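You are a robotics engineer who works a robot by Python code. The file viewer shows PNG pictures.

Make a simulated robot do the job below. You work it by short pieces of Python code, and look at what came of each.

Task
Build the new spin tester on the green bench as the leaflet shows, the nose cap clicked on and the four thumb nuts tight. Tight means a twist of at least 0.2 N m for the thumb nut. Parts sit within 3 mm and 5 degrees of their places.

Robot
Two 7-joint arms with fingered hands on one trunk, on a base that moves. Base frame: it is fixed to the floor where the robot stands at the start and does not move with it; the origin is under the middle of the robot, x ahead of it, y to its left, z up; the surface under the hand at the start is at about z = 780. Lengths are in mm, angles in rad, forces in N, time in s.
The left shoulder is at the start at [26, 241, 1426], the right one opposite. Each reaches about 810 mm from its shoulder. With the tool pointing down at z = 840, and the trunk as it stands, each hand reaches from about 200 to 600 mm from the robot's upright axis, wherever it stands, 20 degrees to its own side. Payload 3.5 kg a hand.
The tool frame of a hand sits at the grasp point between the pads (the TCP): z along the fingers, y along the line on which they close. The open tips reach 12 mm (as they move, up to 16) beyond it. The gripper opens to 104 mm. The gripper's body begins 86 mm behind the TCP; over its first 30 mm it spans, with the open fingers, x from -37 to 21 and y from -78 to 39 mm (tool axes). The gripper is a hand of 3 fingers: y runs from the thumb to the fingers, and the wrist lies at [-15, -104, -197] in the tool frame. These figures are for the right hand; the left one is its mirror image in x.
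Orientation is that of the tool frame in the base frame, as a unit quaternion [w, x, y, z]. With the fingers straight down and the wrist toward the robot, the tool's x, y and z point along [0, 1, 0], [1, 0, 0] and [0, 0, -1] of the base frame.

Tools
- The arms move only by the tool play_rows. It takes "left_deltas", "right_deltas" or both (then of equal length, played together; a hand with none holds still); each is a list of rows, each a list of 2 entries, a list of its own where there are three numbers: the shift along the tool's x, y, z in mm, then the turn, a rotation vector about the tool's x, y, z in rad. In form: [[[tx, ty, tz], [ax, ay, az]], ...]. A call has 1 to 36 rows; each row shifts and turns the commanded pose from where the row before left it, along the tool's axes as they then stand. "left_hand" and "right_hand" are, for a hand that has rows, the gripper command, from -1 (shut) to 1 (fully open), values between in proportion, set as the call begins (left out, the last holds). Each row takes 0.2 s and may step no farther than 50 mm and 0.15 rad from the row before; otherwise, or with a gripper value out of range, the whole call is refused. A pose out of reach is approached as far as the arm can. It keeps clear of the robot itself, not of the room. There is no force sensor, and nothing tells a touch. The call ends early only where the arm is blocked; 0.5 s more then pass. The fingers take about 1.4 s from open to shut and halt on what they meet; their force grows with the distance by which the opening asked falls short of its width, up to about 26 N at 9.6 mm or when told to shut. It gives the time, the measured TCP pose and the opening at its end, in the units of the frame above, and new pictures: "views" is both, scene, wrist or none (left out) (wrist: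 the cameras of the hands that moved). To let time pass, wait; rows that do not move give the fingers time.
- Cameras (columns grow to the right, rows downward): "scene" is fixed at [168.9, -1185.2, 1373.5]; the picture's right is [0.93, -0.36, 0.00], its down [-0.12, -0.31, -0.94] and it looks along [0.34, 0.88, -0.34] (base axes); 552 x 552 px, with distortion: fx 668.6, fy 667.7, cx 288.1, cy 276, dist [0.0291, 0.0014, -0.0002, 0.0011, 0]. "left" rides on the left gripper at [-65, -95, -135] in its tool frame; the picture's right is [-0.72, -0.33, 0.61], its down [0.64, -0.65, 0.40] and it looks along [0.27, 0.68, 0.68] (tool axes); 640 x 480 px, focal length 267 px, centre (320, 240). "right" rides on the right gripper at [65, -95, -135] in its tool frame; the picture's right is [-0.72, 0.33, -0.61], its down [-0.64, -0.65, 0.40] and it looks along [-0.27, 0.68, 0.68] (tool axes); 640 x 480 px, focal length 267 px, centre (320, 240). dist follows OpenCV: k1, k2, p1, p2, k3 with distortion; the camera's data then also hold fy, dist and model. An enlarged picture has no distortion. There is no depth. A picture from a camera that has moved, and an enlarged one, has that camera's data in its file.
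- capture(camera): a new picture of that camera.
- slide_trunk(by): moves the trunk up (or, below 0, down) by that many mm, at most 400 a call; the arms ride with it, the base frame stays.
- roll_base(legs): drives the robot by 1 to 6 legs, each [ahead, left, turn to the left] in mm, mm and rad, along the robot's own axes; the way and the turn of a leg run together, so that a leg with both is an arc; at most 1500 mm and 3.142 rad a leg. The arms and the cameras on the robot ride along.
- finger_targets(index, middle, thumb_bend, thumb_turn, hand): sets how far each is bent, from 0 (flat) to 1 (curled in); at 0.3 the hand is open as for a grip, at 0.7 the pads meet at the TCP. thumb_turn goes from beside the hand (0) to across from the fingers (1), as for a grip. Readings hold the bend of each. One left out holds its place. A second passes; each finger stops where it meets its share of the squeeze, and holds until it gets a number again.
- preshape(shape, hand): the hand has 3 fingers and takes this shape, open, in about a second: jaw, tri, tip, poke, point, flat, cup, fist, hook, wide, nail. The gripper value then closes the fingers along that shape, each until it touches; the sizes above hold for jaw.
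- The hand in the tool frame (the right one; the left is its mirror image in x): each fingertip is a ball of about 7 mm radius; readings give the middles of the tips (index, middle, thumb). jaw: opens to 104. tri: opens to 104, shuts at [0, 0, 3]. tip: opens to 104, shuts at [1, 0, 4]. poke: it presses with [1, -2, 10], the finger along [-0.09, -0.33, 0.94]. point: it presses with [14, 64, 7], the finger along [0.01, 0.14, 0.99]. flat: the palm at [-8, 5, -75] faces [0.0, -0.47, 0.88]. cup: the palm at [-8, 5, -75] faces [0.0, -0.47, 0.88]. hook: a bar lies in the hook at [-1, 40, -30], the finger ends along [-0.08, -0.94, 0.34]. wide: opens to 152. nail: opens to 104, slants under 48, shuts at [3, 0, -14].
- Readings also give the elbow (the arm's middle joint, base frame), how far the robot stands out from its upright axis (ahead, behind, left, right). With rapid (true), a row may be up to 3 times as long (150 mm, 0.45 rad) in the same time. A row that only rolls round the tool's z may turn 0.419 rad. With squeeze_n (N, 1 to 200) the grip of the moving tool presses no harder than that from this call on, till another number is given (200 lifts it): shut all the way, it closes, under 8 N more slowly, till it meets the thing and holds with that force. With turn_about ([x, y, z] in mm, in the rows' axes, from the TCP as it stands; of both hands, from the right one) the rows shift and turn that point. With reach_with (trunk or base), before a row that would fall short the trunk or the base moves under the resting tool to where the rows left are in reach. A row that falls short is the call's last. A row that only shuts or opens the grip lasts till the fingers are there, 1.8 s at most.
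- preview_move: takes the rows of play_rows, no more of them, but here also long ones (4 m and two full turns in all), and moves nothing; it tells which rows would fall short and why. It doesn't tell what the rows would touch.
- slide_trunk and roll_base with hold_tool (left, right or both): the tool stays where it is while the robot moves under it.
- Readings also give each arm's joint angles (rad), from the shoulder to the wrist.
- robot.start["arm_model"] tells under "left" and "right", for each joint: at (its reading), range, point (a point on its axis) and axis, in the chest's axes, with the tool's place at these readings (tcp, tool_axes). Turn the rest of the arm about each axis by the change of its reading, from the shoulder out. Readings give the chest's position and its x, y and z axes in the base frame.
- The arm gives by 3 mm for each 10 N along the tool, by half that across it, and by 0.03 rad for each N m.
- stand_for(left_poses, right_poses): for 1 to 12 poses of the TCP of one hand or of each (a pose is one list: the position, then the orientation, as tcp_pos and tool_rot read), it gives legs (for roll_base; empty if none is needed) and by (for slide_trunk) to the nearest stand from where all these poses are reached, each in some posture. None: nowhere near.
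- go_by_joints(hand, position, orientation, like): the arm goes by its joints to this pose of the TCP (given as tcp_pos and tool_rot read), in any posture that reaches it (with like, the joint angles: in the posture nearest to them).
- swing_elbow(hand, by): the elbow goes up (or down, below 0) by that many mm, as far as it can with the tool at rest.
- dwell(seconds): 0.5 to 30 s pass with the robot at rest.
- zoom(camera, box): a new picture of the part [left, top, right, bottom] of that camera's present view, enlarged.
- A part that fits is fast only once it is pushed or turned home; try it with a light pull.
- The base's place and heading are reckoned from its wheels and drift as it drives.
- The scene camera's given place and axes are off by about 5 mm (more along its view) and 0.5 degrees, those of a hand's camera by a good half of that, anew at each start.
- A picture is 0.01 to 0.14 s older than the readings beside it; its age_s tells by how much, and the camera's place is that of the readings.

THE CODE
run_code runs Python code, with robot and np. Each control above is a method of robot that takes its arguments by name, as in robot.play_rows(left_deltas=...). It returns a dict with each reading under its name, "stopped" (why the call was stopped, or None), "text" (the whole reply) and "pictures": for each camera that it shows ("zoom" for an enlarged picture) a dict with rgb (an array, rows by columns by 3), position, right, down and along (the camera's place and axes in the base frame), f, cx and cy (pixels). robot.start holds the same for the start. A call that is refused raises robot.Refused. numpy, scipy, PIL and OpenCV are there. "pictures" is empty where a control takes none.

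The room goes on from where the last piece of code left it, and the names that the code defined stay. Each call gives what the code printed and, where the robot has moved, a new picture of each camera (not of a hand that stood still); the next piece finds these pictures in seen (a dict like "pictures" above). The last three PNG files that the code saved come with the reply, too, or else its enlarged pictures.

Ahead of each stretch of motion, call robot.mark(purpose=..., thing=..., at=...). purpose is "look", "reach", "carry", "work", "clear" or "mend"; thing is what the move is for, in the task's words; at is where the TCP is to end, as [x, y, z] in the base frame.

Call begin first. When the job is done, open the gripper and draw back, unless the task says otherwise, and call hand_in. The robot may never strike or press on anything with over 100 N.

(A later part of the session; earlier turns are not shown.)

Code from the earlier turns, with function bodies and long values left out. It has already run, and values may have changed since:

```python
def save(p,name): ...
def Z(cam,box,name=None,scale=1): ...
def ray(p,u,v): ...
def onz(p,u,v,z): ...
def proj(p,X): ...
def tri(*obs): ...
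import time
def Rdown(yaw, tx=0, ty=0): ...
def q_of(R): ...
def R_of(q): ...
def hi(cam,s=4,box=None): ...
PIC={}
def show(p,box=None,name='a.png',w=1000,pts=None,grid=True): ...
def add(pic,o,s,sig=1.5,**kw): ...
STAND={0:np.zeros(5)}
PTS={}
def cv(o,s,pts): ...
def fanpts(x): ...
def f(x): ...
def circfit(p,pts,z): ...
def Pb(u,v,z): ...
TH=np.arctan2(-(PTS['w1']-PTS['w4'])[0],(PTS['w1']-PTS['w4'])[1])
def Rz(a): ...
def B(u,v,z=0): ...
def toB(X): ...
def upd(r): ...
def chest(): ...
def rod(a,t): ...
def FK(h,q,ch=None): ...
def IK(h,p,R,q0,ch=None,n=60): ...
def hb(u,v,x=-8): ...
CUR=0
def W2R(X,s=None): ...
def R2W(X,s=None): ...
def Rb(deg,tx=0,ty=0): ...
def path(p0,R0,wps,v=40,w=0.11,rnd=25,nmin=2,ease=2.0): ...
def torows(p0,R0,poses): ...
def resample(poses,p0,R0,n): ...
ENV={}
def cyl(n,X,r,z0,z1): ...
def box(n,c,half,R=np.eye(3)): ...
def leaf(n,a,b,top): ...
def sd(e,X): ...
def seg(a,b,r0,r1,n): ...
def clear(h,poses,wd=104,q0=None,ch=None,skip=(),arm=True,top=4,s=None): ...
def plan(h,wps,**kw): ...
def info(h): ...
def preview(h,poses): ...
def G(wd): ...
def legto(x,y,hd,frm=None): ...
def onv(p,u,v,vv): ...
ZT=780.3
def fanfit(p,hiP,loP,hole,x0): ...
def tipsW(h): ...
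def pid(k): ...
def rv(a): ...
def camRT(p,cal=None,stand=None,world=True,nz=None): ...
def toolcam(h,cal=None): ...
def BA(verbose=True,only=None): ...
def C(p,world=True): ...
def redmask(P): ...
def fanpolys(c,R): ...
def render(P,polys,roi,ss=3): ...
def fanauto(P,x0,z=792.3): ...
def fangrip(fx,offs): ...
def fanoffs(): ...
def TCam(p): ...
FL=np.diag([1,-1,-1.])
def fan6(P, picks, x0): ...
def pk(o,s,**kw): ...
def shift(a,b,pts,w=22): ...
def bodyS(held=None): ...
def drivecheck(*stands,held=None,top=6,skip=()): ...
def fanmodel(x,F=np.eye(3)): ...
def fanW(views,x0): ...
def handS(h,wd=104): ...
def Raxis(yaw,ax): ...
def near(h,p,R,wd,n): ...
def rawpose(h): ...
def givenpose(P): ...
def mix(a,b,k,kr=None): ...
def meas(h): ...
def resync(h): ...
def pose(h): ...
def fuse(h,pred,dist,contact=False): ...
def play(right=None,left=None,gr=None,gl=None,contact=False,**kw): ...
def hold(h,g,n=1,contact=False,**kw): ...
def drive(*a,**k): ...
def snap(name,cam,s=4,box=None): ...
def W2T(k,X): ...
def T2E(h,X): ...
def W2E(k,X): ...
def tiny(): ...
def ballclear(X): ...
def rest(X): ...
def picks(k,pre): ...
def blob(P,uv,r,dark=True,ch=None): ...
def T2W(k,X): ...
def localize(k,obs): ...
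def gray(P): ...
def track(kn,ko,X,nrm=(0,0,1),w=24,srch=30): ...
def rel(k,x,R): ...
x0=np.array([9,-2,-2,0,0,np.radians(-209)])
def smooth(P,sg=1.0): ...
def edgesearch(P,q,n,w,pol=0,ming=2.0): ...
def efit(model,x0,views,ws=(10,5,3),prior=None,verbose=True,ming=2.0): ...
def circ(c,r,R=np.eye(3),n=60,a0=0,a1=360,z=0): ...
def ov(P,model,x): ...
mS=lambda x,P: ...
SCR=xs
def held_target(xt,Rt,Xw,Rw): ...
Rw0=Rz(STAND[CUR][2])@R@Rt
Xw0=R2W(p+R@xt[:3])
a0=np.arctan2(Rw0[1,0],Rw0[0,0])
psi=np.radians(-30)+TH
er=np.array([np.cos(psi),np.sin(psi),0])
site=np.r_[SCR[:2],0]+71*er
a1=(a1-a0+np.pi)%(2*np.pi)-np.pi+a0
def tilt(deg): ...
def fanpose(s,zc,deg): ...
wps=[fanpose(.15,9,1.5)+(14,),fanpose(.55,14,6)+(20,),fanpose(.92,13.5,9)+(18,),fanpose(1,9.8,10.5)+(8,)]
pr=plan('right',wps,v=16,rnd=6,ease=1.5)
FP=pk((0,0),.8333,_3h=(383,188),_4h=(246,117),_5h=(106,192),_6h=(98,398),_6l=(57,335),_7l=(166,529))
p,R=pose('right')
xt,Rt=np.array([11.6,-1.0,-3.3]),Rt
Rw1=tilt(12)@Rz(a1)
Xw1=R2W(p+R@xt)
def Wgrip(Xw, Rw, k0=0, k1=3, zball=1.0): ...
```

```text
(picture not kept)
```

```python
def onx(k,u,v,x):
    o,d=ray(TCam(k),u,v);return (o+d*(x-o[0])/d[0]).round(1)
print('w36 thumb IP',onx('R12',*cv((0,0),1.7188,[(538,725)])[0],9),'tip',PIC['R12']['tips'][2],'index DIP',onx('R12',*cv((0,0),1.7188,[(720,103)])[0],5.4+7.5),PIC['R12']['tips'][0])
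print('w77 thumb IP',onx('R26',*cv((0,0),.8333,[(243,556)])[0],9),PIC['R26']['tips'][2],'index DIP',onx('R26',*cv((0,0),.8333,[(407,137)])[0],8),'PIP',onx('R26',*cv((0,0),.8333,[(477,77)])[0],10),PIC['R26']['tips'][0])
print('w48 thumb IP',onx('R22',*cv((0,0),.8333,[(295,417)])[0],9),'index DIP',onx('R22',*cv((0,0),.8333,[(372,205)])[0],8),'PIP',onx('R22',*cv((0,0),.8333,[(455,121)])[0],10),PIC['R22']['tips'])
snap('R27','right',4,[210,190,370,410]);show(PIC['R27'],None,'a.png',960)
```

```text
w36 thumb IP [  9.  -35.8 -17.1] tip [  0.2 -24.9   2.9] index DIP [12.9 37.2 -5.8] [ 5.4 24.4  4.5]
w77 thumb IP [  9.  -49.9 -18.3] [  0.2 -47.4   3. ] index DIP [ 8.  50.6 -8.3] PIP [ 10.   52.4 -31.8] [-0.2 45.   3. ]
w48 thumb IP [  9.  -26.3 -15.6] index DIP [ 8.  29.2 -6.4] PIP [ 10.   38.8 -30.1] [[ -0.1  32.2   4. ]
 [ -8.6  -4.1 -47. ]
 [ -1.4 -29.1   2.4]]
a.png origin 0 0 scale 1.0
at 61 s; pictures: a.png
```

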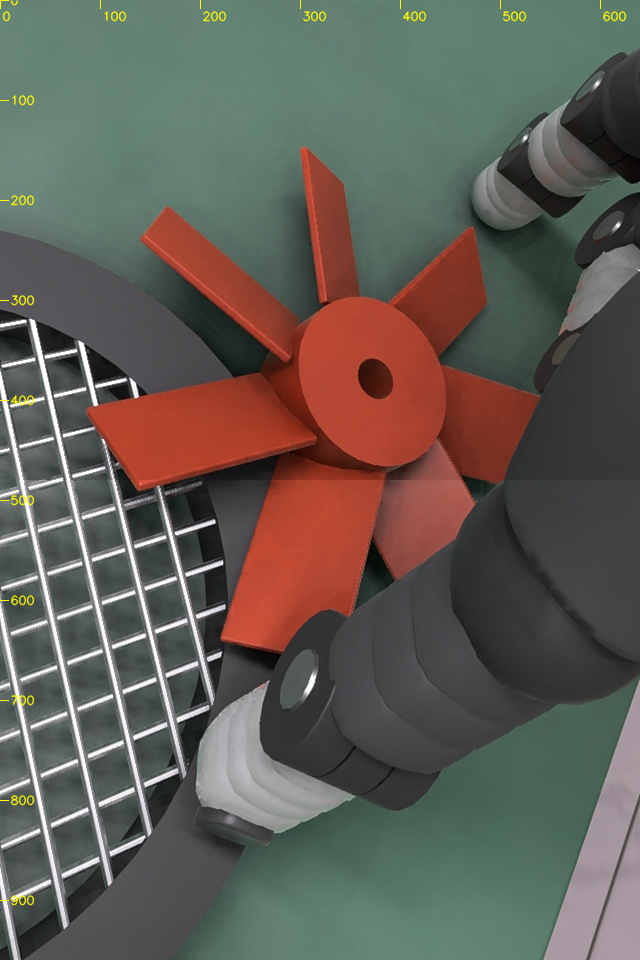

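```python
xt,Rt=fan6(TCam('R27'),pk((0,0),1,H=(376,379),_3h=(472,227),_3l=(487,301),_4h=(304,147),_4l=(344,184),_5h=(142,237),_5l=(169,207),_6h=(139,484),_6l=(88,409),_7l=(221,638)),x0)
Xw1=T2W('R27',xt[:3]);Rw1=np.stack([T2W('R27',xt[:3]+Rt[:,i])-Xw1 for i in range(3)],1)
V=np.vstack(fanpolys(Xw1,Rw1));print(toB(Xw1),Rw1[:,2],np.degrees(np.arccos(Rw1[2,2])),'lowest',V[:,2].min(),'D',np.linalg.norm((Xw1-12*Rw1[:,2])[:2]-SCR[:2]))
pg,Rg=Wgrip(Xw1,Rw1,6,10,-1.0)
for hw in (44,35,27):
    T=R2W(np.array([[0,hw,4.3],[0,-hw,3]])@Rg.T+pg);print(hw,T[:,2].round(1),np.linalg.norm(T[:,:2]-SCR[:2],axis=1).round(1),[ballclear((t-Xw1)@Rw1) for t in T],[((t-Xw1)@Rw1)[2].round(1)+12 for t in T])
p,R=pose('right');up=Rw1[:,2]
pr=plan('right',[(p+up*24,R,10),(pg+up*26,Rg,10),(pg+up*19,Rg,6)],v=10,rnd=4);print(len(pr));clear('right',pr,90);preview('right',pr+[(pg,Rg)]);tiny()
```

```text
hub top [10.27 -0.48 -0.72] axis [ 0.04  0.01 -1.  ] tilt 2.3 res 1.7
[ 574.87 -470.22  800.55] [ 0.19 -0.06  0.98] 11.664820494113211 lowest 780.5327949929363 D 70.23959504852019
44 [786.8 791.4] [84.8 69.9] [array([15.1, 16.1]), array([ 9.3, 19.1])] [np.float64(-1.5999999999999996), np.float64(-0.3000000000000007)]
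35 [787.1 791.1] [79.  66.4] [array([10.6, 13.9]), array([ 7.3, 14.8])] [np.float64(-1.5999999999999996), np.float64(-0.3000000000000007)]
27 [787.4 790.8] [74.4 64.3] [array([ 5.9, 12.9]), array([ 5.6, 11.8])] [np.float64(-1.5999999999999996), np.float64(-0.3000000000000007)]
14
right clear: [('table', -2, 'finger', 0), ('screen', 7, 'finger', 0), ('leafS', 48, 'finger', 9), ('tube', 107, 'cam', 0)] ('ikerr 0.1', 'q', [0.73, 0.87, -0.82, 1.84, 1.28, -1.05, -0.15], 'elbow', [325.0, -741.0, 1008.0])
every row is in reach
at 61 s; pictures: scene, z.png
```

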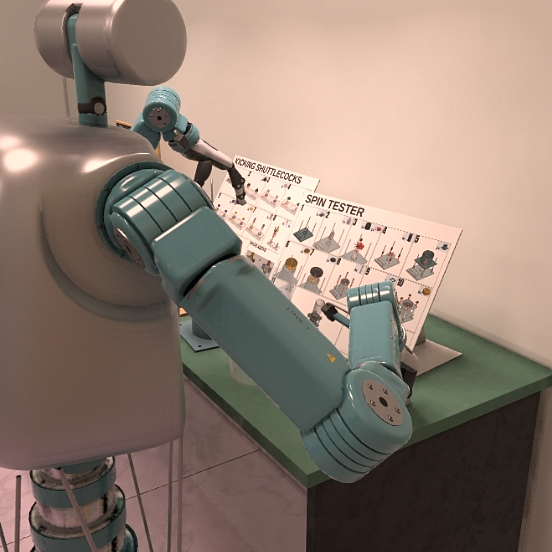

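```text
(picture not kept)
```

```python
pgE=W2E('R27',R2W(pg));Rg2=Rg@rv(np.radians([-2,0,0.]))
robot.mark(purpose='mend',thing='fan',at=pgE.tolist())
pr=plan('right',[(p+up*24,R,10),(pgE+up*26,Rg2,10)],v=10,rnd=4)
play(right=pr)
play(right=plan('right',[(pgE+up*18,Rg2,3),(pgE+up*0.3,Rg2,5)],v=5,rnd=2),gr=G(78),squeeze_n=4)
snap('R28','right',4,[230,190,390,410]);show(PIC['R28'],None,'a.png',960,[proj(TCam('R28'),PIC['R28']['tips'])])
```

```text
right meas-cmd [-0.5 -0.1 -0.6] [-0.13  0.08 -0.05]
right t 64.0 tcp [ 659.11 -334.98  817.71] benchW [ 572.8 -467.8  817.7] yaw/tilt [48.85  0.37 11.46] w 91.6 q [0.712, 0.887, -0.798, 1.855, 1.29, -1.021, -0.161] elbowB [ 321. -744. 1010.] tips [[-0.5, 53.9, 3.6], [-9.3, -4.4, -47.5], [-0.4, -54.5, 3.0]]
right meas-cmd [ 0.8 -0.3  1. ] [-0.17  0.17 -0.15]
right t 66.2 tcp [ 654.9  -333.56  793.46] benchW [ 569.  -465.6  793.5] yaw/tilt [48.81  0.36 11.48] w 77.8 q [0.674, 0.866, -0.815, 1.822, 1.262, -0.977, -0.187] elbowB [ 317. -740. 1000.] tips [[-0.5, 45.8, 3.7], [-9.3, -4.4, -47.5], [-0.3, -47.1, 2.8]]
a.png origin 0 0 scale 1.0
at 66 s; pictures: scene, right, a.png
```

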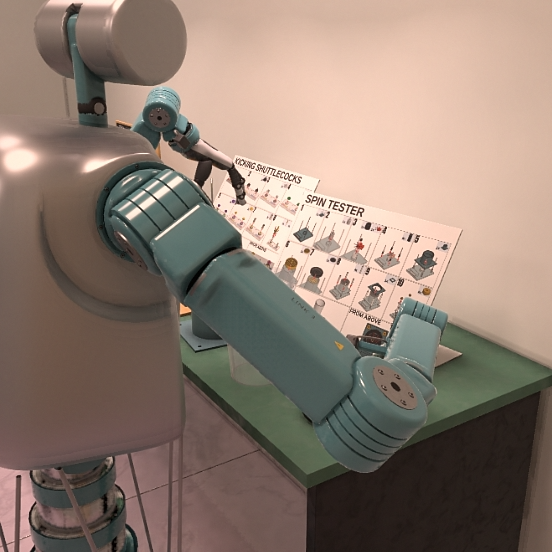

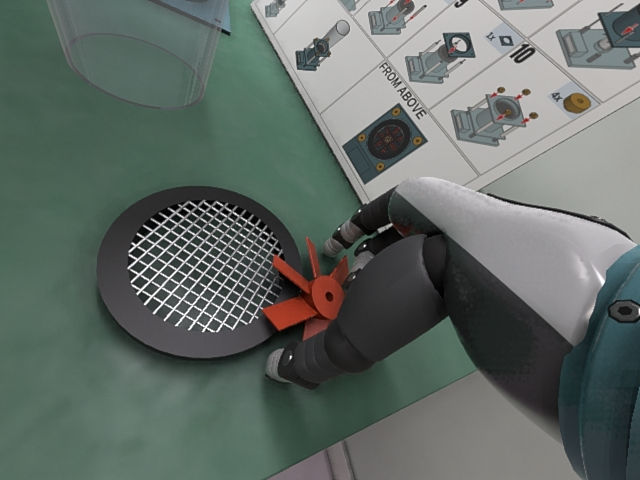

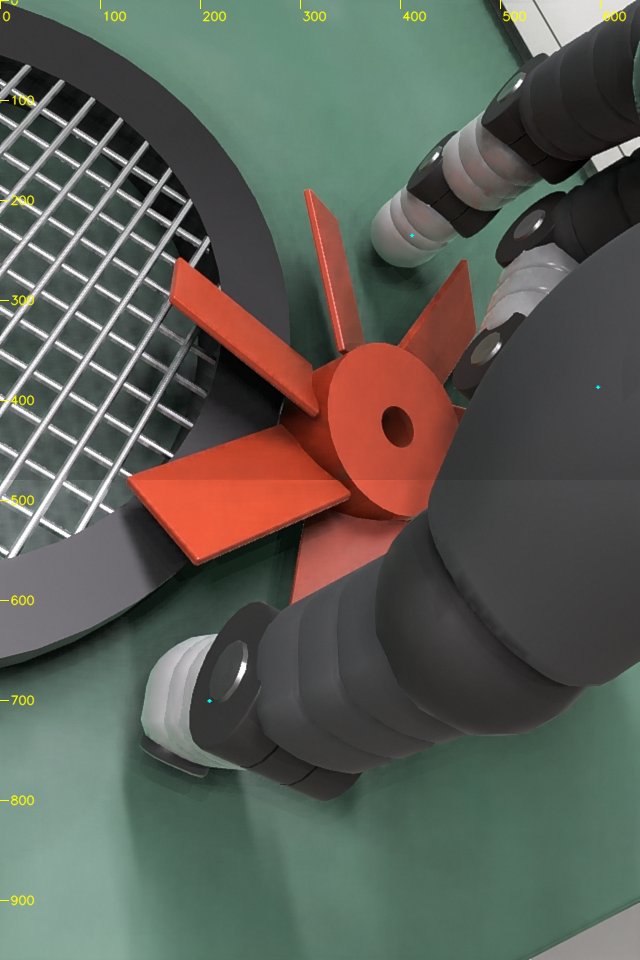

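```python
x1=np.array([-6,0,-8,0,0,np.radians(-209-48)])
xt,Rt=fan6(TCam('R28'),pk((0,0),1,H=(398,426),_4h=(463,260),_4l=(476,335),_5h=(307,190),_6h=(171,300),_6l=(180,258),_7h=(196,558),_7l=(128,481)),x1)
def ballsin(k,xt,Rt):
    for nm,t in zip(('index','thumb'),PIC[k]['tips'][[0,2]]):
        X=(t-xt[:3])@Rt;print('  ',nm,'r %.1f ang %.1f z above bottom %.1f'%(np.hypot(*X[:2]),np.degrees(np.arctan2(X[1],X[0]))%51.43,X[2]+12),ballclear(X))
ballsin('R28',xt,Rt)
hold('right',-1,3,squeeze_n=4)
snap('R29','right',4,[240,225,400,345]);show(PIC['R29'],None,'a.png',1000,[proj(TCam('R29'),PIC['R29']['tips'])])
```

```text
hub top [-6.1  -0.4  -7.92] axis [ 0.01  0.04 -1.  ] tilt 2.4 res 2.5
   index r 47.0 ang 19.7 z above bottom 2.4 [12.4 18. ]
   thumb r 46.6 ang 31.3 z above bottom -0.7 [ 9.7 20.7]
right meas-cmd [ 0.5 -0.3  0.6] [-0.02  0.07 -0.09]
right t 68.4 tcp [ 655.07 -333.65  793.65] benchW [ 569.1 -465.7  793.6] yaw/tilt [48.78  0.38 11.5 ] w 40.4 q [0.674, 0.866, -0.815, 1.822, 1.262, -0.977, -0.187] elbowB [ 317. -740. 1000.] tips [[0.2, 23.6, 4.6], [-9.0, -3.9, -53.1], [0.2, -29.7, 2.7]]
a.png origin 0 0 scale 1.5625
at 68 s; pictures: scene, right, a.png
```

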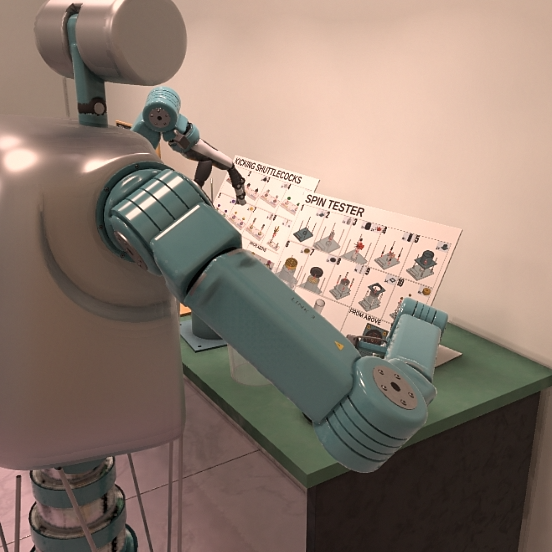

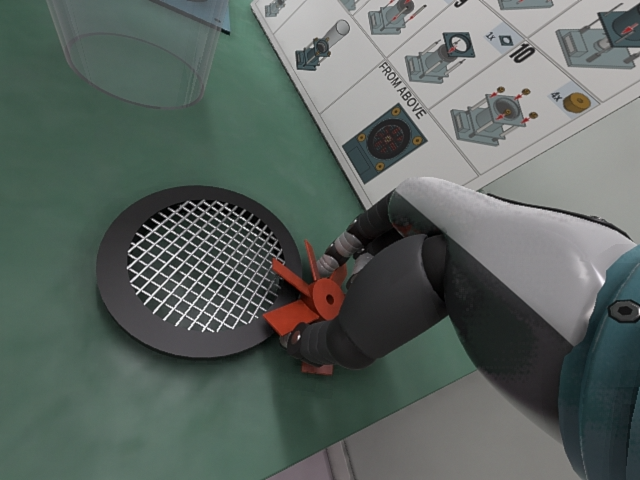

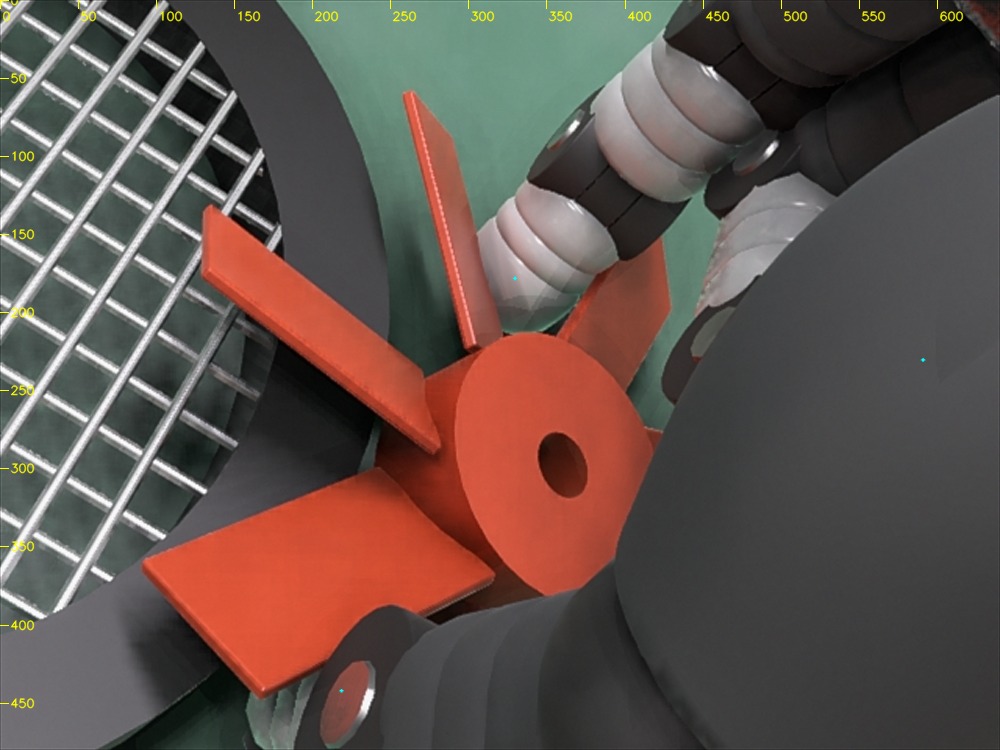

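```python
p,R=pose('right');pc=W2R(B(600,-490,1030))
robot.mark(purpose='carry',thing='fan',at=pc.tolist())
play(right=plan('right',[(p+up*12,R,6),(p+B(8,-4,32),Rb(42),8)],v=7,rnd=4))
snap('R30','right',4,[240,225,400,345]);show(PIC['R30'],None,'a.png',1000,[proj(TCam('R30'),PIC['R30']['tips'])])
FP=pk((0,0),1.5625,_5h=(408,92),_6h=(203,272),_6l=(212,206),_7h=(261,693),_7l=(143,565));print(shift('R29','R30',list(FP.values())))
```

```text
right meas-cmd [ 0.8 -0.2 -0.7] [ 0.13 -0.    0.1 ]
right t 70.1 tcp [ 664.14 -335.91  825.31] benchW [ 577.5 -469.8  825.3] yaw/tilt [42.06 -0.06  0.04] w 37.3 q [0.674, 0.899, -0.808, 2.04, 0.904, -1.044, 0.138] elbowB [ 313. -746. 1009.] tips [[0.2, 23.6, 4.6], [-8.5, -2.9, -55.3], [0.2, -29.7, 2.7]]
a.png origin 0 0 scale 1.5625
[[-3.75 -0.97]
 [-1.83 -2.26]
 [-2.43  1.14]
 [ 0.95 -3.22]
 [-0.23 -1.88]]
at 70 s; pictures: scene, right, a.png
```

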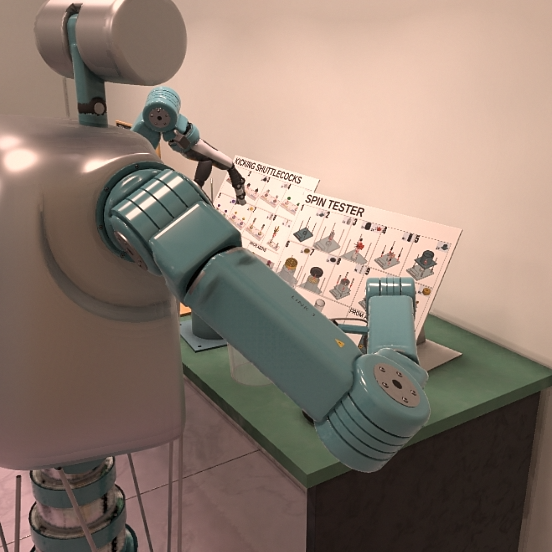

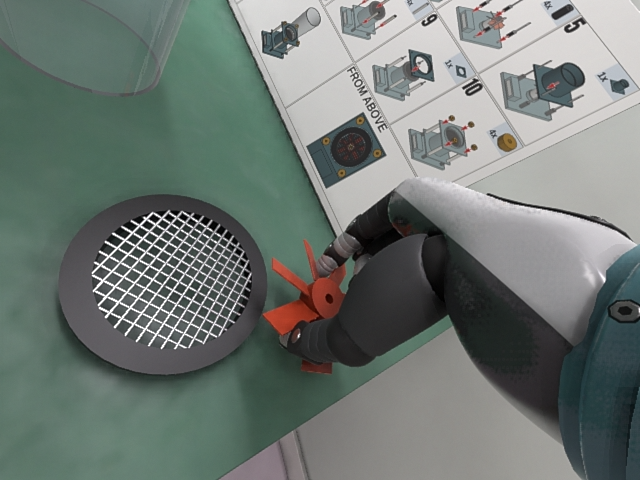

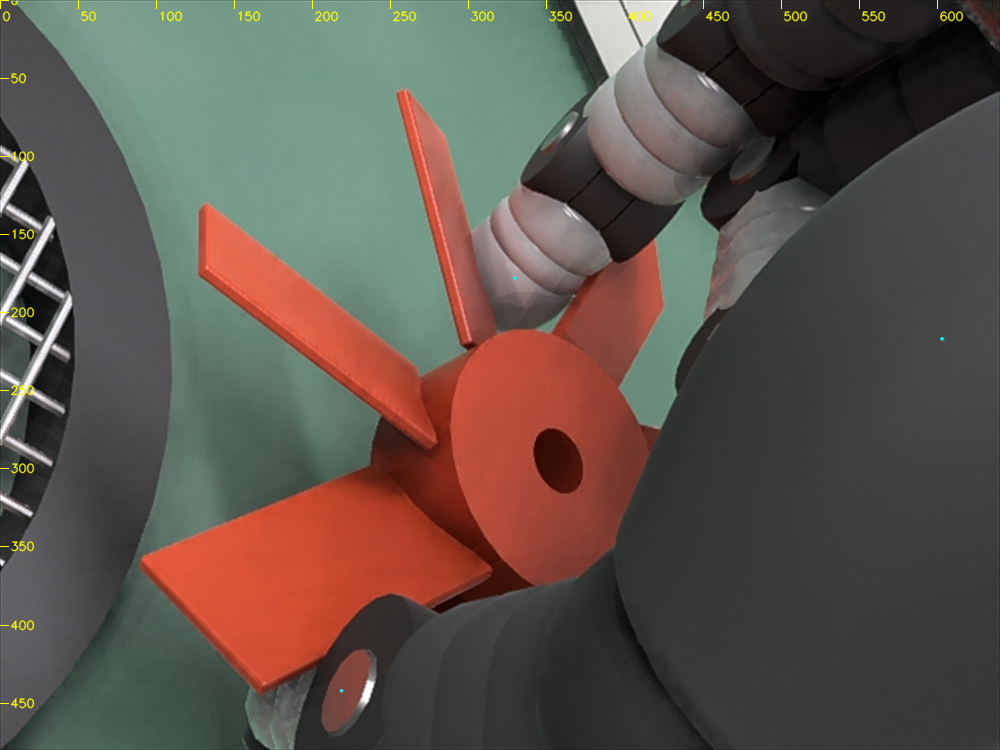

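```python
HELD={'right':[[-6,-2,-3,44]]}
pr=plan('right',[(pc,Rb(12))],v=25,ease=3);clear('right',pr,40)
play(right=pr)
snap('R31','right',4,[240,225,400,345]);show(PIC['R31'],None,'a.png',1000)
print(shift('R30','R31',list(FP.values())))
drivecheck((150,600,-25),held=HELD)
```

```text
right clear: [('screen', 31, 'finger', 0), ('table', 37, 'finger', 0), ('leafS', 72, 'finger', 0), ('tube', 148, 'cam', 2)] ('ikerr 0.0', 'q', [1.13, 0.8, -0.64, 2.21, 0.97, -1.75, 0.76], 'elbow', [390.0, -729.0, 1069.0])
right meas-cmd [-0.5 -0.2  0.6] [ 0.13 -0.23  0.33]
right t 72.7 tcp [ 689.96 -351.09 1030.47] benchW [ 599.6 -490.1 1030.5] yaw/tilt [12.27 -0.22  0.02] w 36.9 q [1.136, 0.81, -0.646, 2.213, 0.976, -1.744, 0.761] elbowB [ 391. -734. 1071.] tips [[1.2, 24.0, 4.1], [-8.5, -2.9, -55.3], [0.2, -29.7, 2.7]]
a.png origin 0 0 scale 1.5625
[[-3.23  0.3 ]
 [-2.18  5.34]
 [-2.41  3.07]
 [ 0.88  6.56]
 [ 0.57  6.51]]
[('tube', (19, 'rheld', [85.0, 12.0])), ('table', (60, 'torso', [150.0, 600.0])), ('feathers', (96, 'lfinger', [87.0, 197.0])), ('leafS', (118, 'lfinger', [117.0, -283.0])), ('rodFR', (119, 'lfinger', [141.0, 564.0])), ('rodFL', (120, 'lfinger', [150.0, 600.0]))]
at 73 s; pictures: scene, right, a.png
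```

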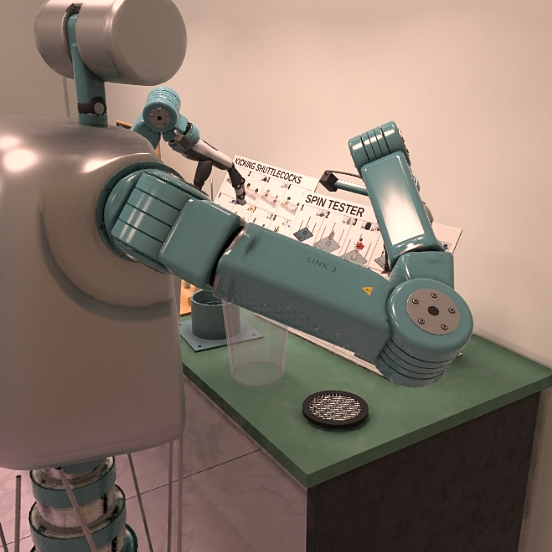

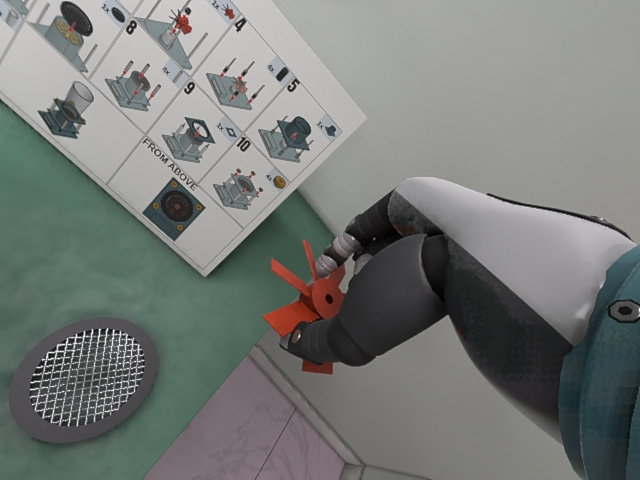

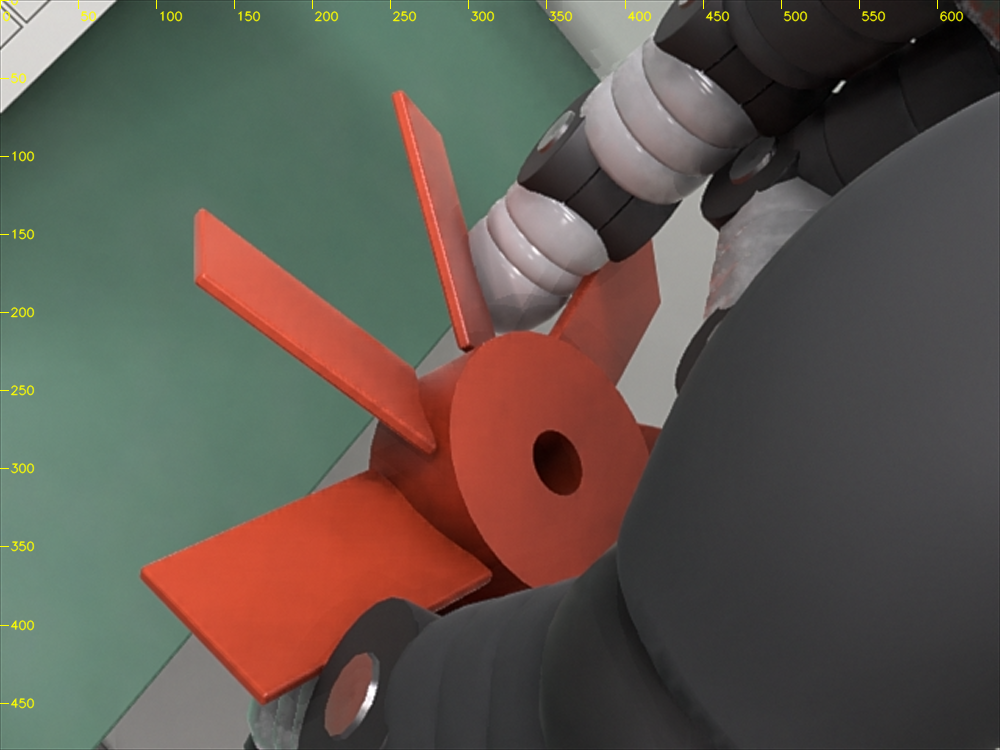

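```python
def fanauto6(k,x):
    """edge fit of the held fan in the tool frame"""
    def model(x,P):
        R=FL@rv(np.r_[x[3:5],0])@Rz(x[5]);c=x[:3];out=[circ(c,3.45,R,24),circ(c,14,R,40)]
        for kk in (3,4,5,6,0):
            a=kk*2*np.pi/7;er=np.array([np.cos(a),np.sin(a),0]);et=np.array([-np.sin(a),np.cos(a),0]);s=np.linspace(0,1,12)[:,None]
            Lp=41.7*er-6.7*et+[0,0,-10.85];Hp=41.7*er+6.7*et+[0,0,-1.65]
            out+=[((Lp*(1-s)+Hp*s)[1:-1])@R.T+c,(Lp-er*(1+20*s))@R.T+c]
        return out
    return efit(model,x,[TCam(k)],ws=(6,4,2.5),verbose=False),model
S_=1.5625
PK={'R29':pk((0,0),S_,H=(562,465),_4l=(671,309),_5h=(412,91),_6h=(204,272),_6l=(212,206),_7h=(261,692),_7l=(143,564)),
'R30':pk((0,0),S_,H=(558,460),_4l=(664,305),_5h=(406,90),_6h=(201,269),_6l=(208,204),_7h=(262,687),_7l=(142,561)),
'R31':pk((0,0),S_,H=(557,462),_4l=(661,300),_5h=(401,91),_6h=(198,277),_6l=(204,209),_7h=(263,697),_7l=(142,571))}
for k in PK:
    xt,Rt=fan6(TCam(k),PK[k],x1);x2,mdl=fanauto6(k,xt);R2_=FL@rv(np.r_[x2[3:5],0])@Rz(x2[5]);print('   auto',x2[:3],R2_[:,2].round(3));ballsin(k,x2,R2_)
xF=x2
show(PIC['R31'],None,'a.png',1000,ov(TCam('R31'),mdl,x2))
```

```text
hub top [-6.61 -2.58 -9.01] axis [-0.02  0.06 -1.  ] tilt 3.7 res 1.6
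   auto [-6.18 -3.15 -9.84] [-0.02  0.07 -1.  ]
   index r 28.4 ang 24.1 z above bottom -0.6 [ 6.6 11.8]
   thumb r 26.3 ang 24.1 z above bottom -2.5 [ 6.5 12.9]
hub top [-6.33 -1.99 -8.44] axis [-0.02  0.07 -1.  ] tilt 4.2 res 1.8
   auto [-6.05 -2.39 -8.77] [-0.03  0.07 -1.  ]
   index r 27.6 ang 23.7 z above bottom 0.5 [ 6.2 10.6]
   thumb r 27.0 ang 24.4 z above bottom -1.6 [ 6.3 12.4]
hub top [-6.36 -2.11 -8.25] axis [-0.02  0.06 -1.  ] tilt 3.8 res 1.6
   auto [ -5.07  -4.14 -10.72] [-0.03  0.08 -1.  ]
   index r 29.8 ang 21.6 z above bottom -0.8 [ 8.3 11.6]
   thumb r 24.9 ang 25.0 z above bottom -3.5 [ 6.4 13.6]
a.png origin 0 0 scale 1.5625
at 73 s; pictures: a.png
```

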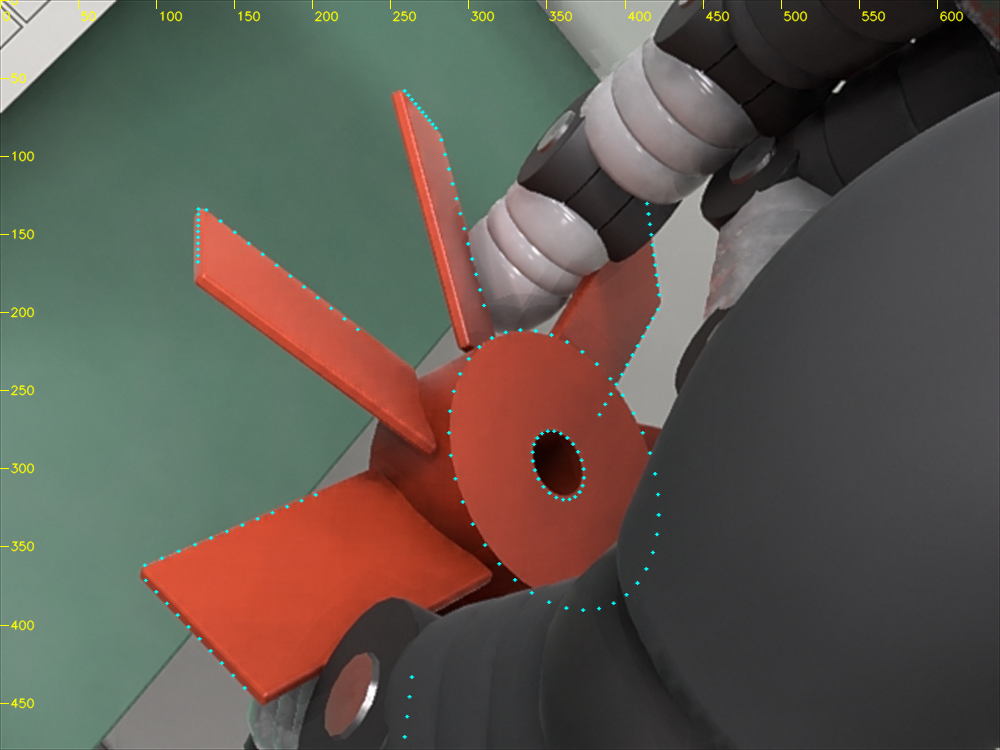

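```python
robot.mark(purpose='reach',thing='motor',at=[680,1012,815])
drive((150,600,-25));info('right');info('left')
snap('R32','right',4,[240,225,400,345]);show(PIC['R32'],None,'a.png',800)
print(shift('R31','R32',list(FP.values())))
```

```text
legs [[-160.35, 876.48, -0.44]] at [29.9, 608.7, -0.224] [161.64 587.61   0.  ] stand 2 chest [83.9, 598.1, 1177.3] [527.0, 240.0, 544.0, 522.0]
right t 77.5 tcp [ 452.98  304.46 1029.28] benchW [ 505.5  200.6 1029.3] yaw/tilt [-12.32  -0.23   0.05] w 37.1 q [1.134, 0.81, -0.646, 2.213, 0.976, -1.742, 0.759] elbowB [ 215.   69. 1072.] tips [[1.2, 24.0, 4.1], [-8.5, -2.9, -55.3], [0.2, -29.7, 2.7]]
left t 77.5 tcp [ 508.26  815.01 1040.65] benchW [ 666.7  688.2 1040.7] yaw/tilt [-24.88   0.13   0.13] w 103.5 q [0.754, 0.859, -0.054, 2.405, 0.979, -2.014, 0.707] elbowB [ 544.  924. 1029.] tips [[-6.1, 57.7, 3.2], [11.4, 59.2, 4.8], [0.8, -58.6, 1.9]]
a.png origin 0 0 scale 1.25
[[-43.77 -47.94]
 [  1.97  -2.85]
 [  1.59  -0.96]
 [  0.87  -1.33]
 [  0.22  -2.47]]
at 77 s; pictures: scene, right, left, a.png
```

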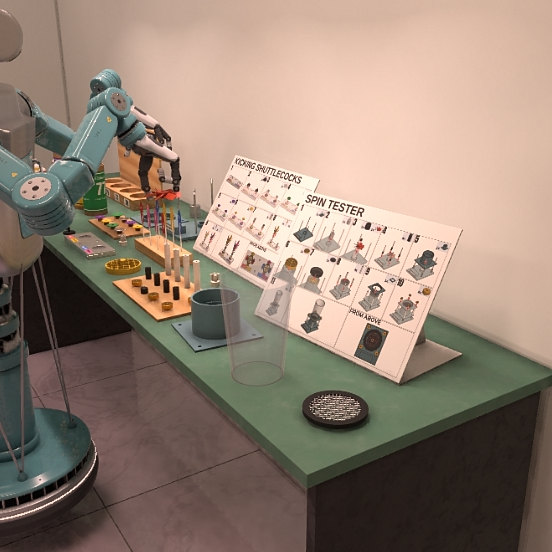

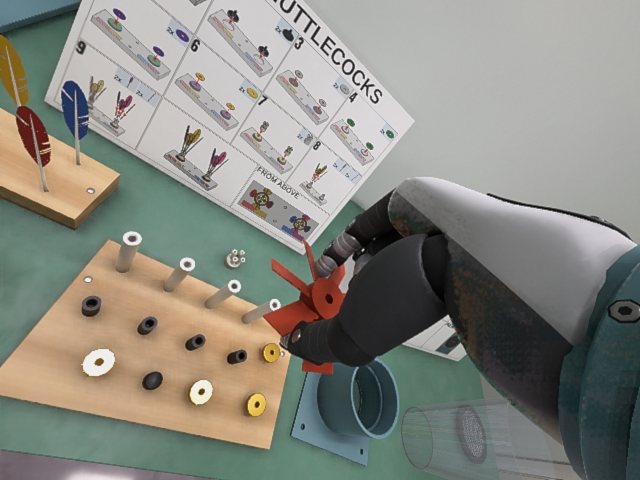

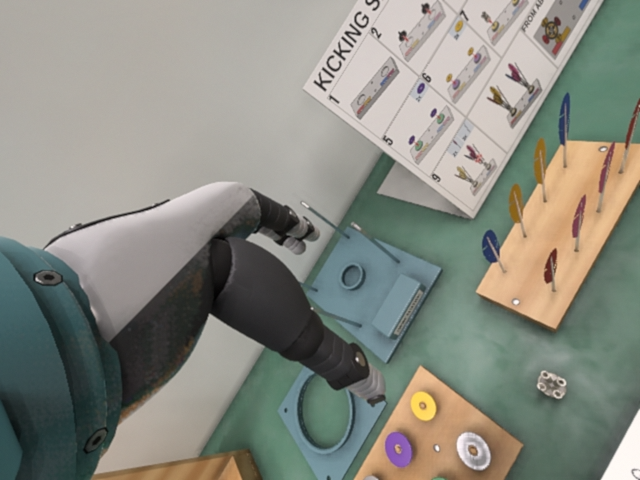

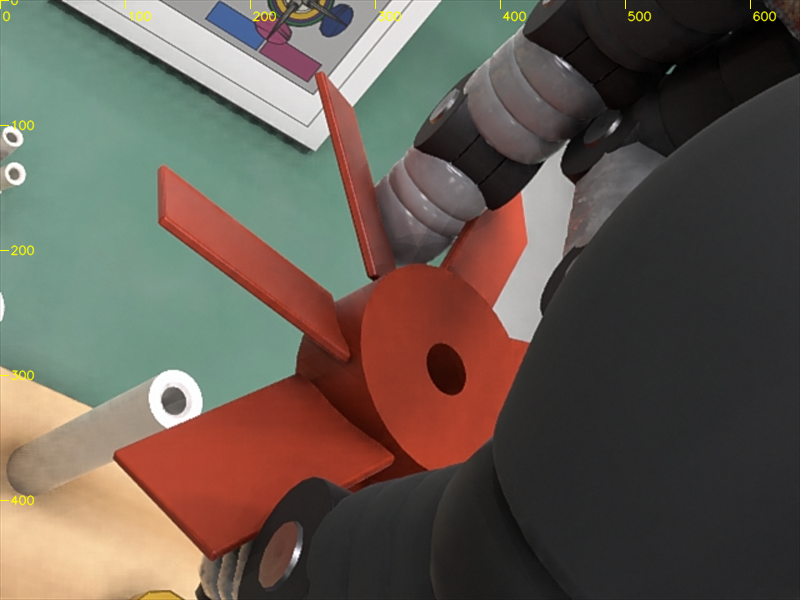

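```python
snap('R33','right',4,[0,120,320,480]);snap('L33','left',4,[240,120,640,480]);snap('S33','scene',6,[130,150,222,242])
kn=['nutA','nutB','nutC','nutD','w1','w2','w3','w4','b1','b2','b3','b4','scr1','bdFR','bdBL','kBR','dFL','dFR']
show(PIC['R33'],None,'a.png',1200,[proj(C('R33'),PTS[n]) for n in kn]);show(PIC['L33'],[0,0,1500,1440],'b.png',1400);show(PIC['S33'],None,'c.png',1104)
```

```text
a.png origin 0 0 scale 0.8333
b.png origin 0 0 scale 0.9333
c.png origin 0 0 scale 2.0
at 77 s; pictures: a.png, b.png, c.png
```

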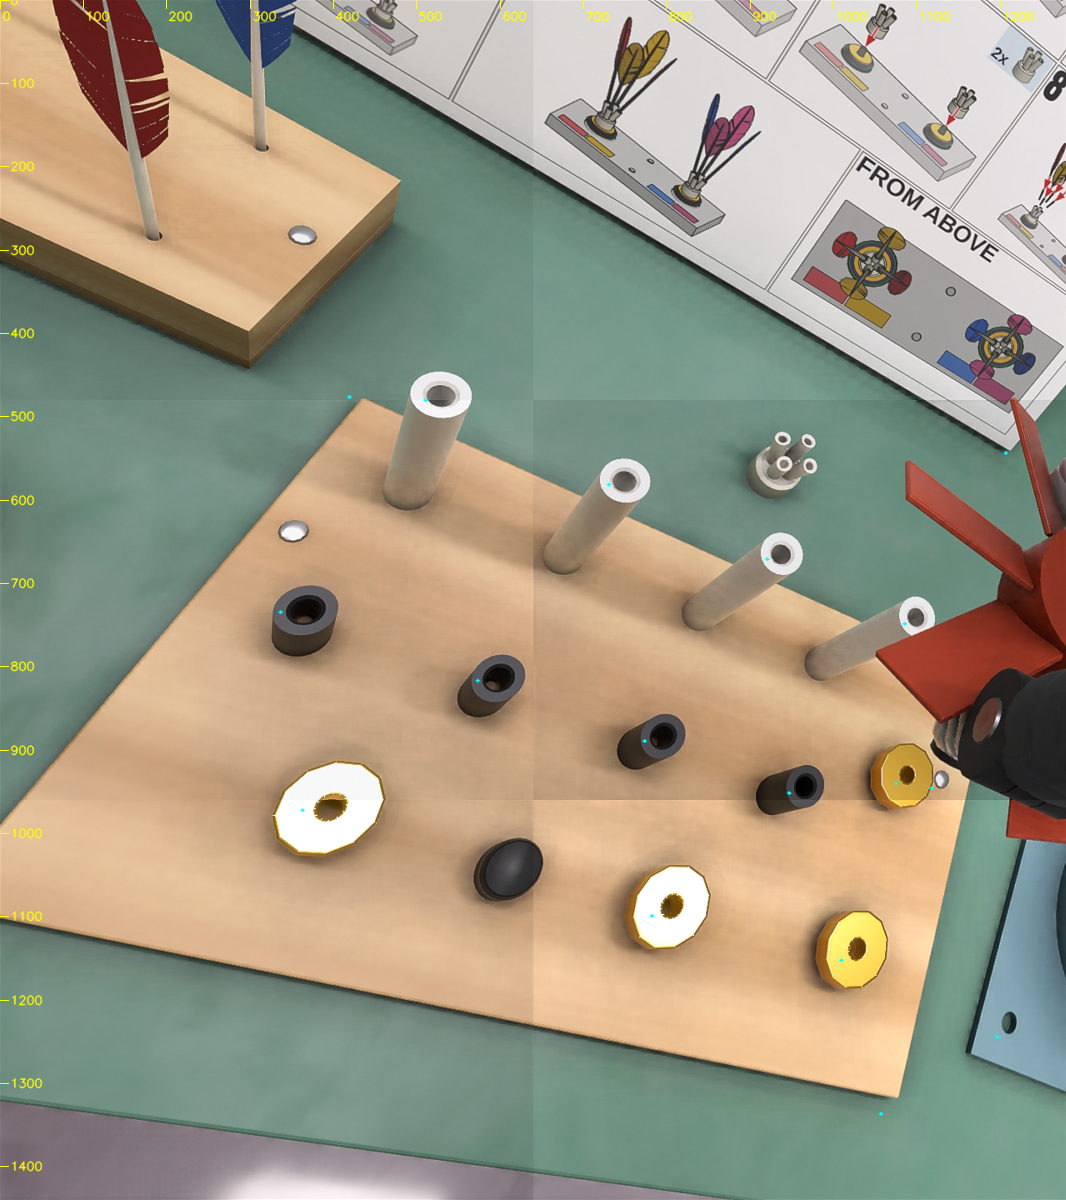

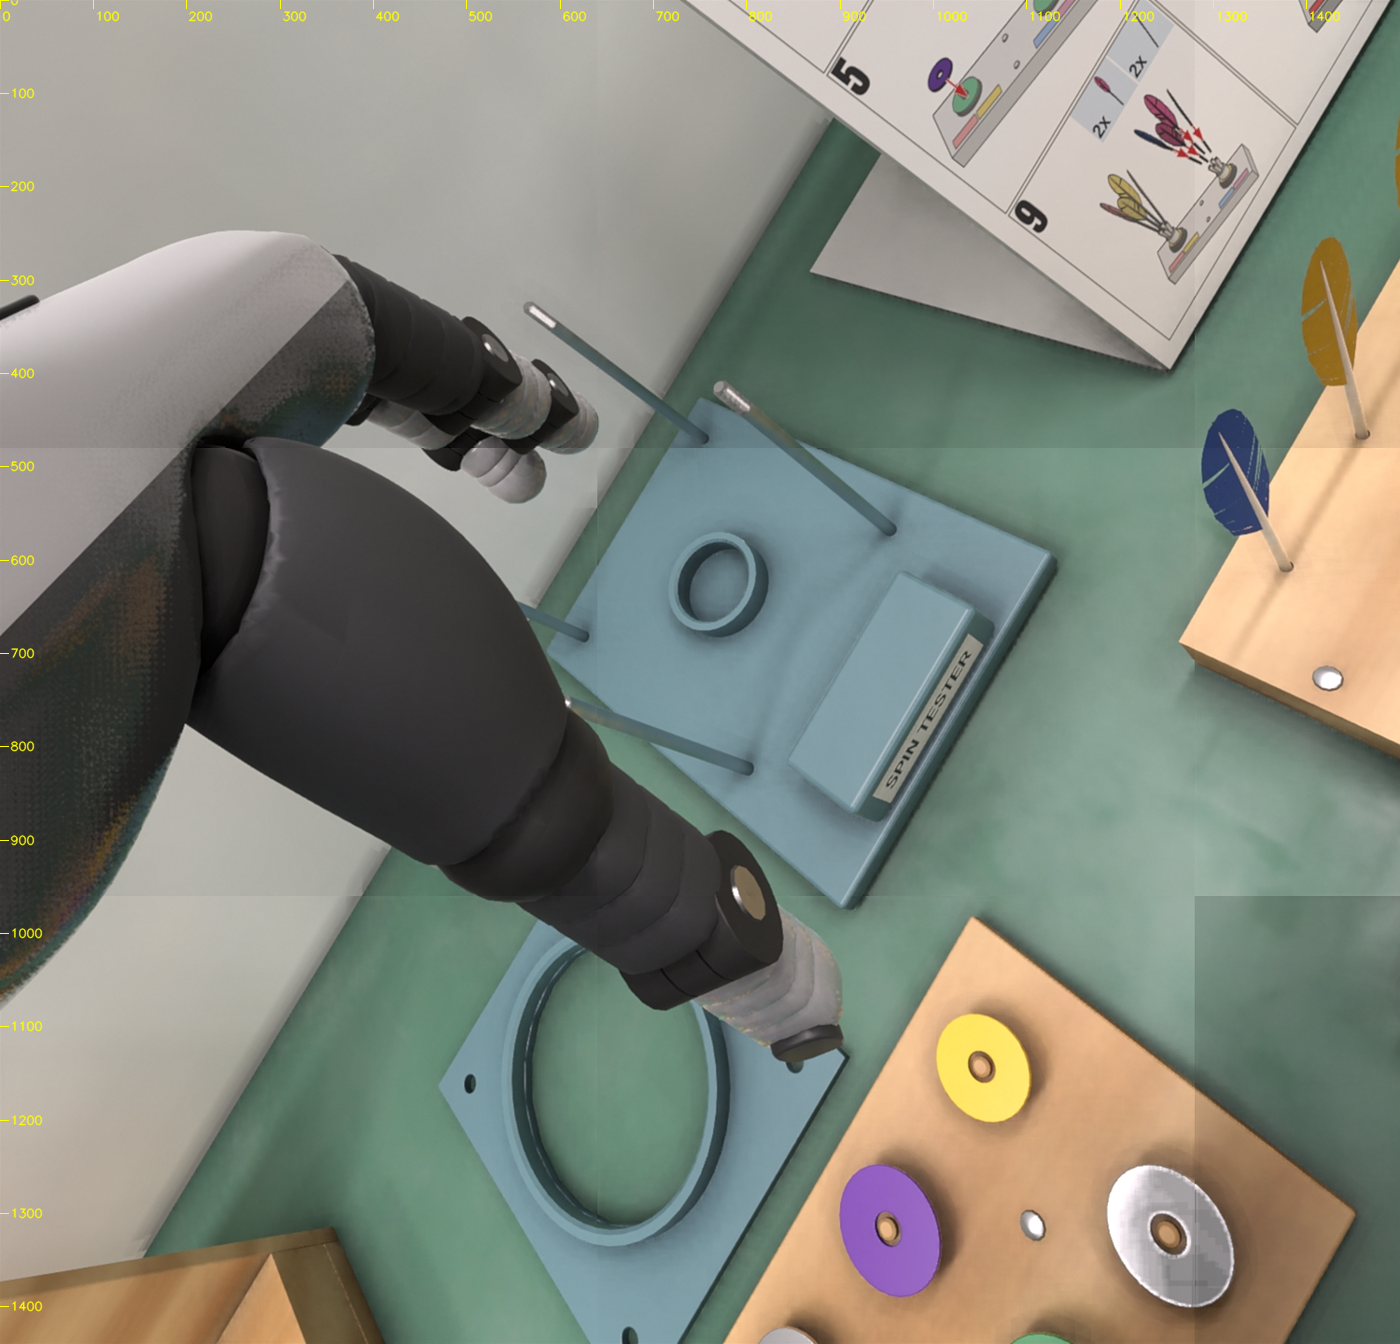

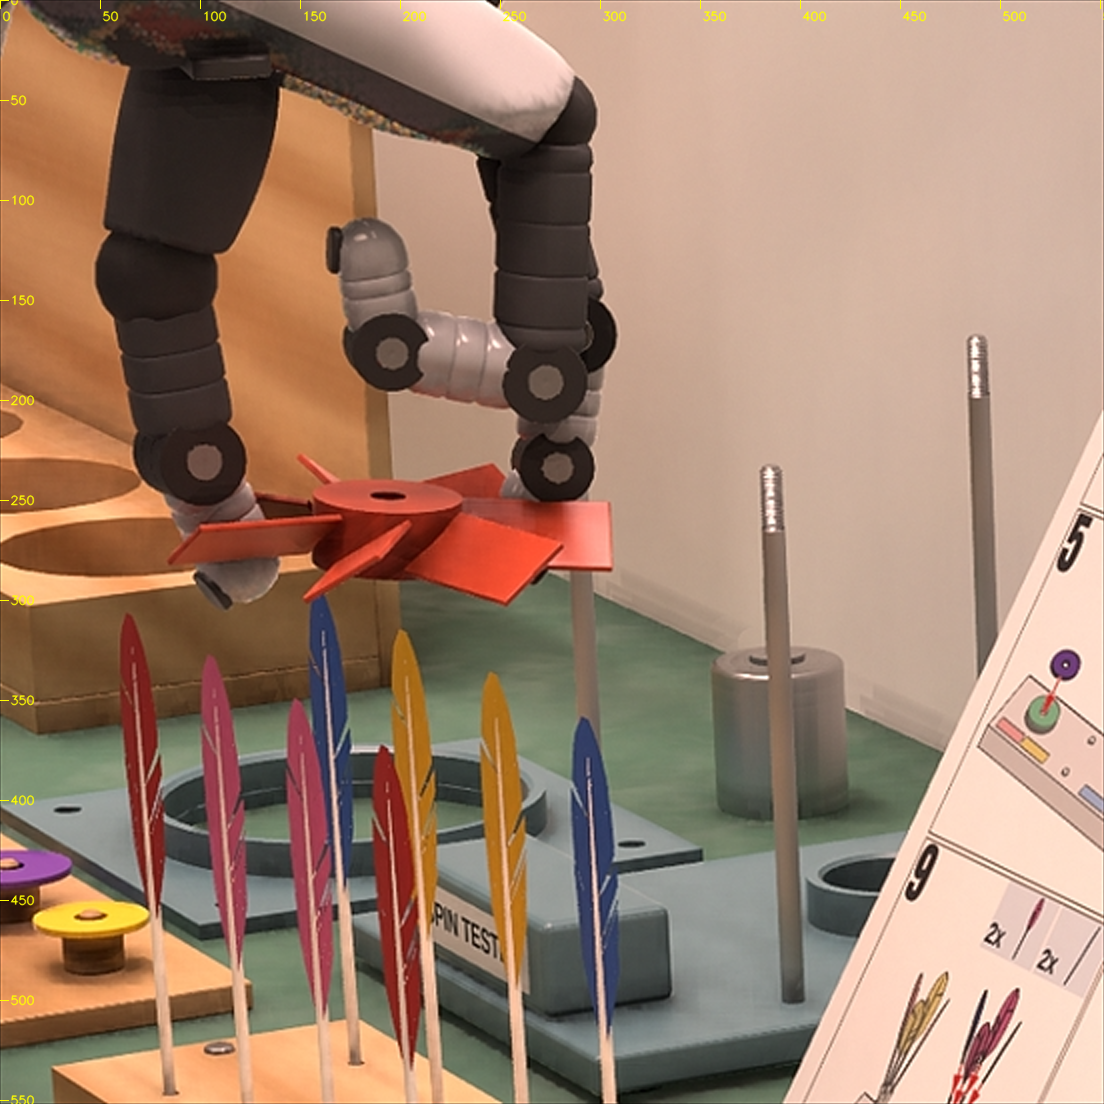

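```python
add('R33',(0,0),.8333,w1=(441,395),w2=(625,481),w3=(781,554),w4=(916,616),b1=(306,608),b2=(501,677),b3=(663,735),b4=(805,786),nutC=(330,806),nutB=(672,906),nutA=(857,948),nutD=(907,774),scr1=(941,779),bdBL=(362,399),bdFR=(899,1096),dFL=(1009,1022),scr2=(293,531),fscr2=(302,235))
add('L0',(900,0),.8235,scr2=(327,939))
add('L33',(0,0),.9333,rFR=(721,388),fFR=(890,529),tpFL=(629,1337),pegY=(981,1066),fscr1=(1327,678),kBL=(1170,368),fh1=(1286,567))
add('S33',(0,0),2,rFR=(770,470),fFR=(793,999),tpFL=(68,809),pegY=(91,914),fscr1=(219,1048),fh1=(356,1062))
add('S0',(600,700),1.2727,kBL=(702,314))
t=time.time();BA(only=['R33','L33','S33','S0']);print(time.time()-t)
for n in ('rFR','fFR','tpFL','kBL','nutA','b1','w1'):print(n,PTS[n],toB(PTS[n]))
zb=PTS['fFR'][2];L_=C('L33')
F={n:onz(L_,*cv((0,0),.9333,[uv])[0],zb) for n,uv in dict(FR=(890,529),BR=(702,437),FL=(747,767),BL=(583,635)).items()}
print({n:toB(v).round(1) for n,v in F.items()},toB(np.mean(list(F.values()),0)))
print('corners',[toB(onz(L_,*cv((0,0),.9333,[uv])[0],zb)).round() for uv in ((1052,552),(701,398),(846,905),(548,652))])
tiny()
```

```text
cost 44.5
scene [ 0.84  3.49 -2.56] [-0.08  0.02 -0.26]
left [-0.35 -1.97 -5.1 ] [-0.23 -0.02 -0.  ]
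right [-1.6  -0.51  1.27] [ 0.06 -0.16  0.03]
stands {1: ([0.9, -0.6], 0.44), 2: ([-8.0, 6.1], -0.1)}
tips [[-0.5, 1.4], [-1.2, -2.8], [-0.2, 0.1], [2.6, 2.8], [0.2, -3.0]]
L33 rms 0.3 [] ('nz', [0.0, -0.0, -0.0], [-0.02, 0.01, 0.07])
R33 rms 0.9 [] ('nz', [-0.0, 0.0, 0.3], [-0.0, -0.04, -0.07])
S0 rms 0.9 [] 
S33 rms 0.7 [] 
9.75719690322876
rFR [625.49 773.83 932.23] [778.89 619.18 932.23]
fFR [625.42 773.97 793.37] [778.85 619.33 793.37]
tpFL [ 486.98 1068.88  783.66] [707.9  937.3  783.66]
kBL [585.03 655.   784.43] [713.54 512.   784.43]
nutA [420.1  210.01 801.73] [455.73 113.56 801.73]
b1 [417.14 428.62 817.34] [500.41 327.57 817.34]
w1 [470.71 439.96 871.2 ] [555.17 326.99 871.2 ]
{'FR': array([779. , 619.3, 793.4]), 'BR': array([900.6, 618. , 793.4]), 'FL': array([780.5, 739.2, 793.4]), 'BL': array([901.2, 738.3, 793.4])} [840.33 678.69 793.37]
corners [array([714., 600., 793.]), array([916., 599., 793.]), array([714., 757., 793.]), array([916., 757., 793.])]
at 77 s; pictures: z.png
```

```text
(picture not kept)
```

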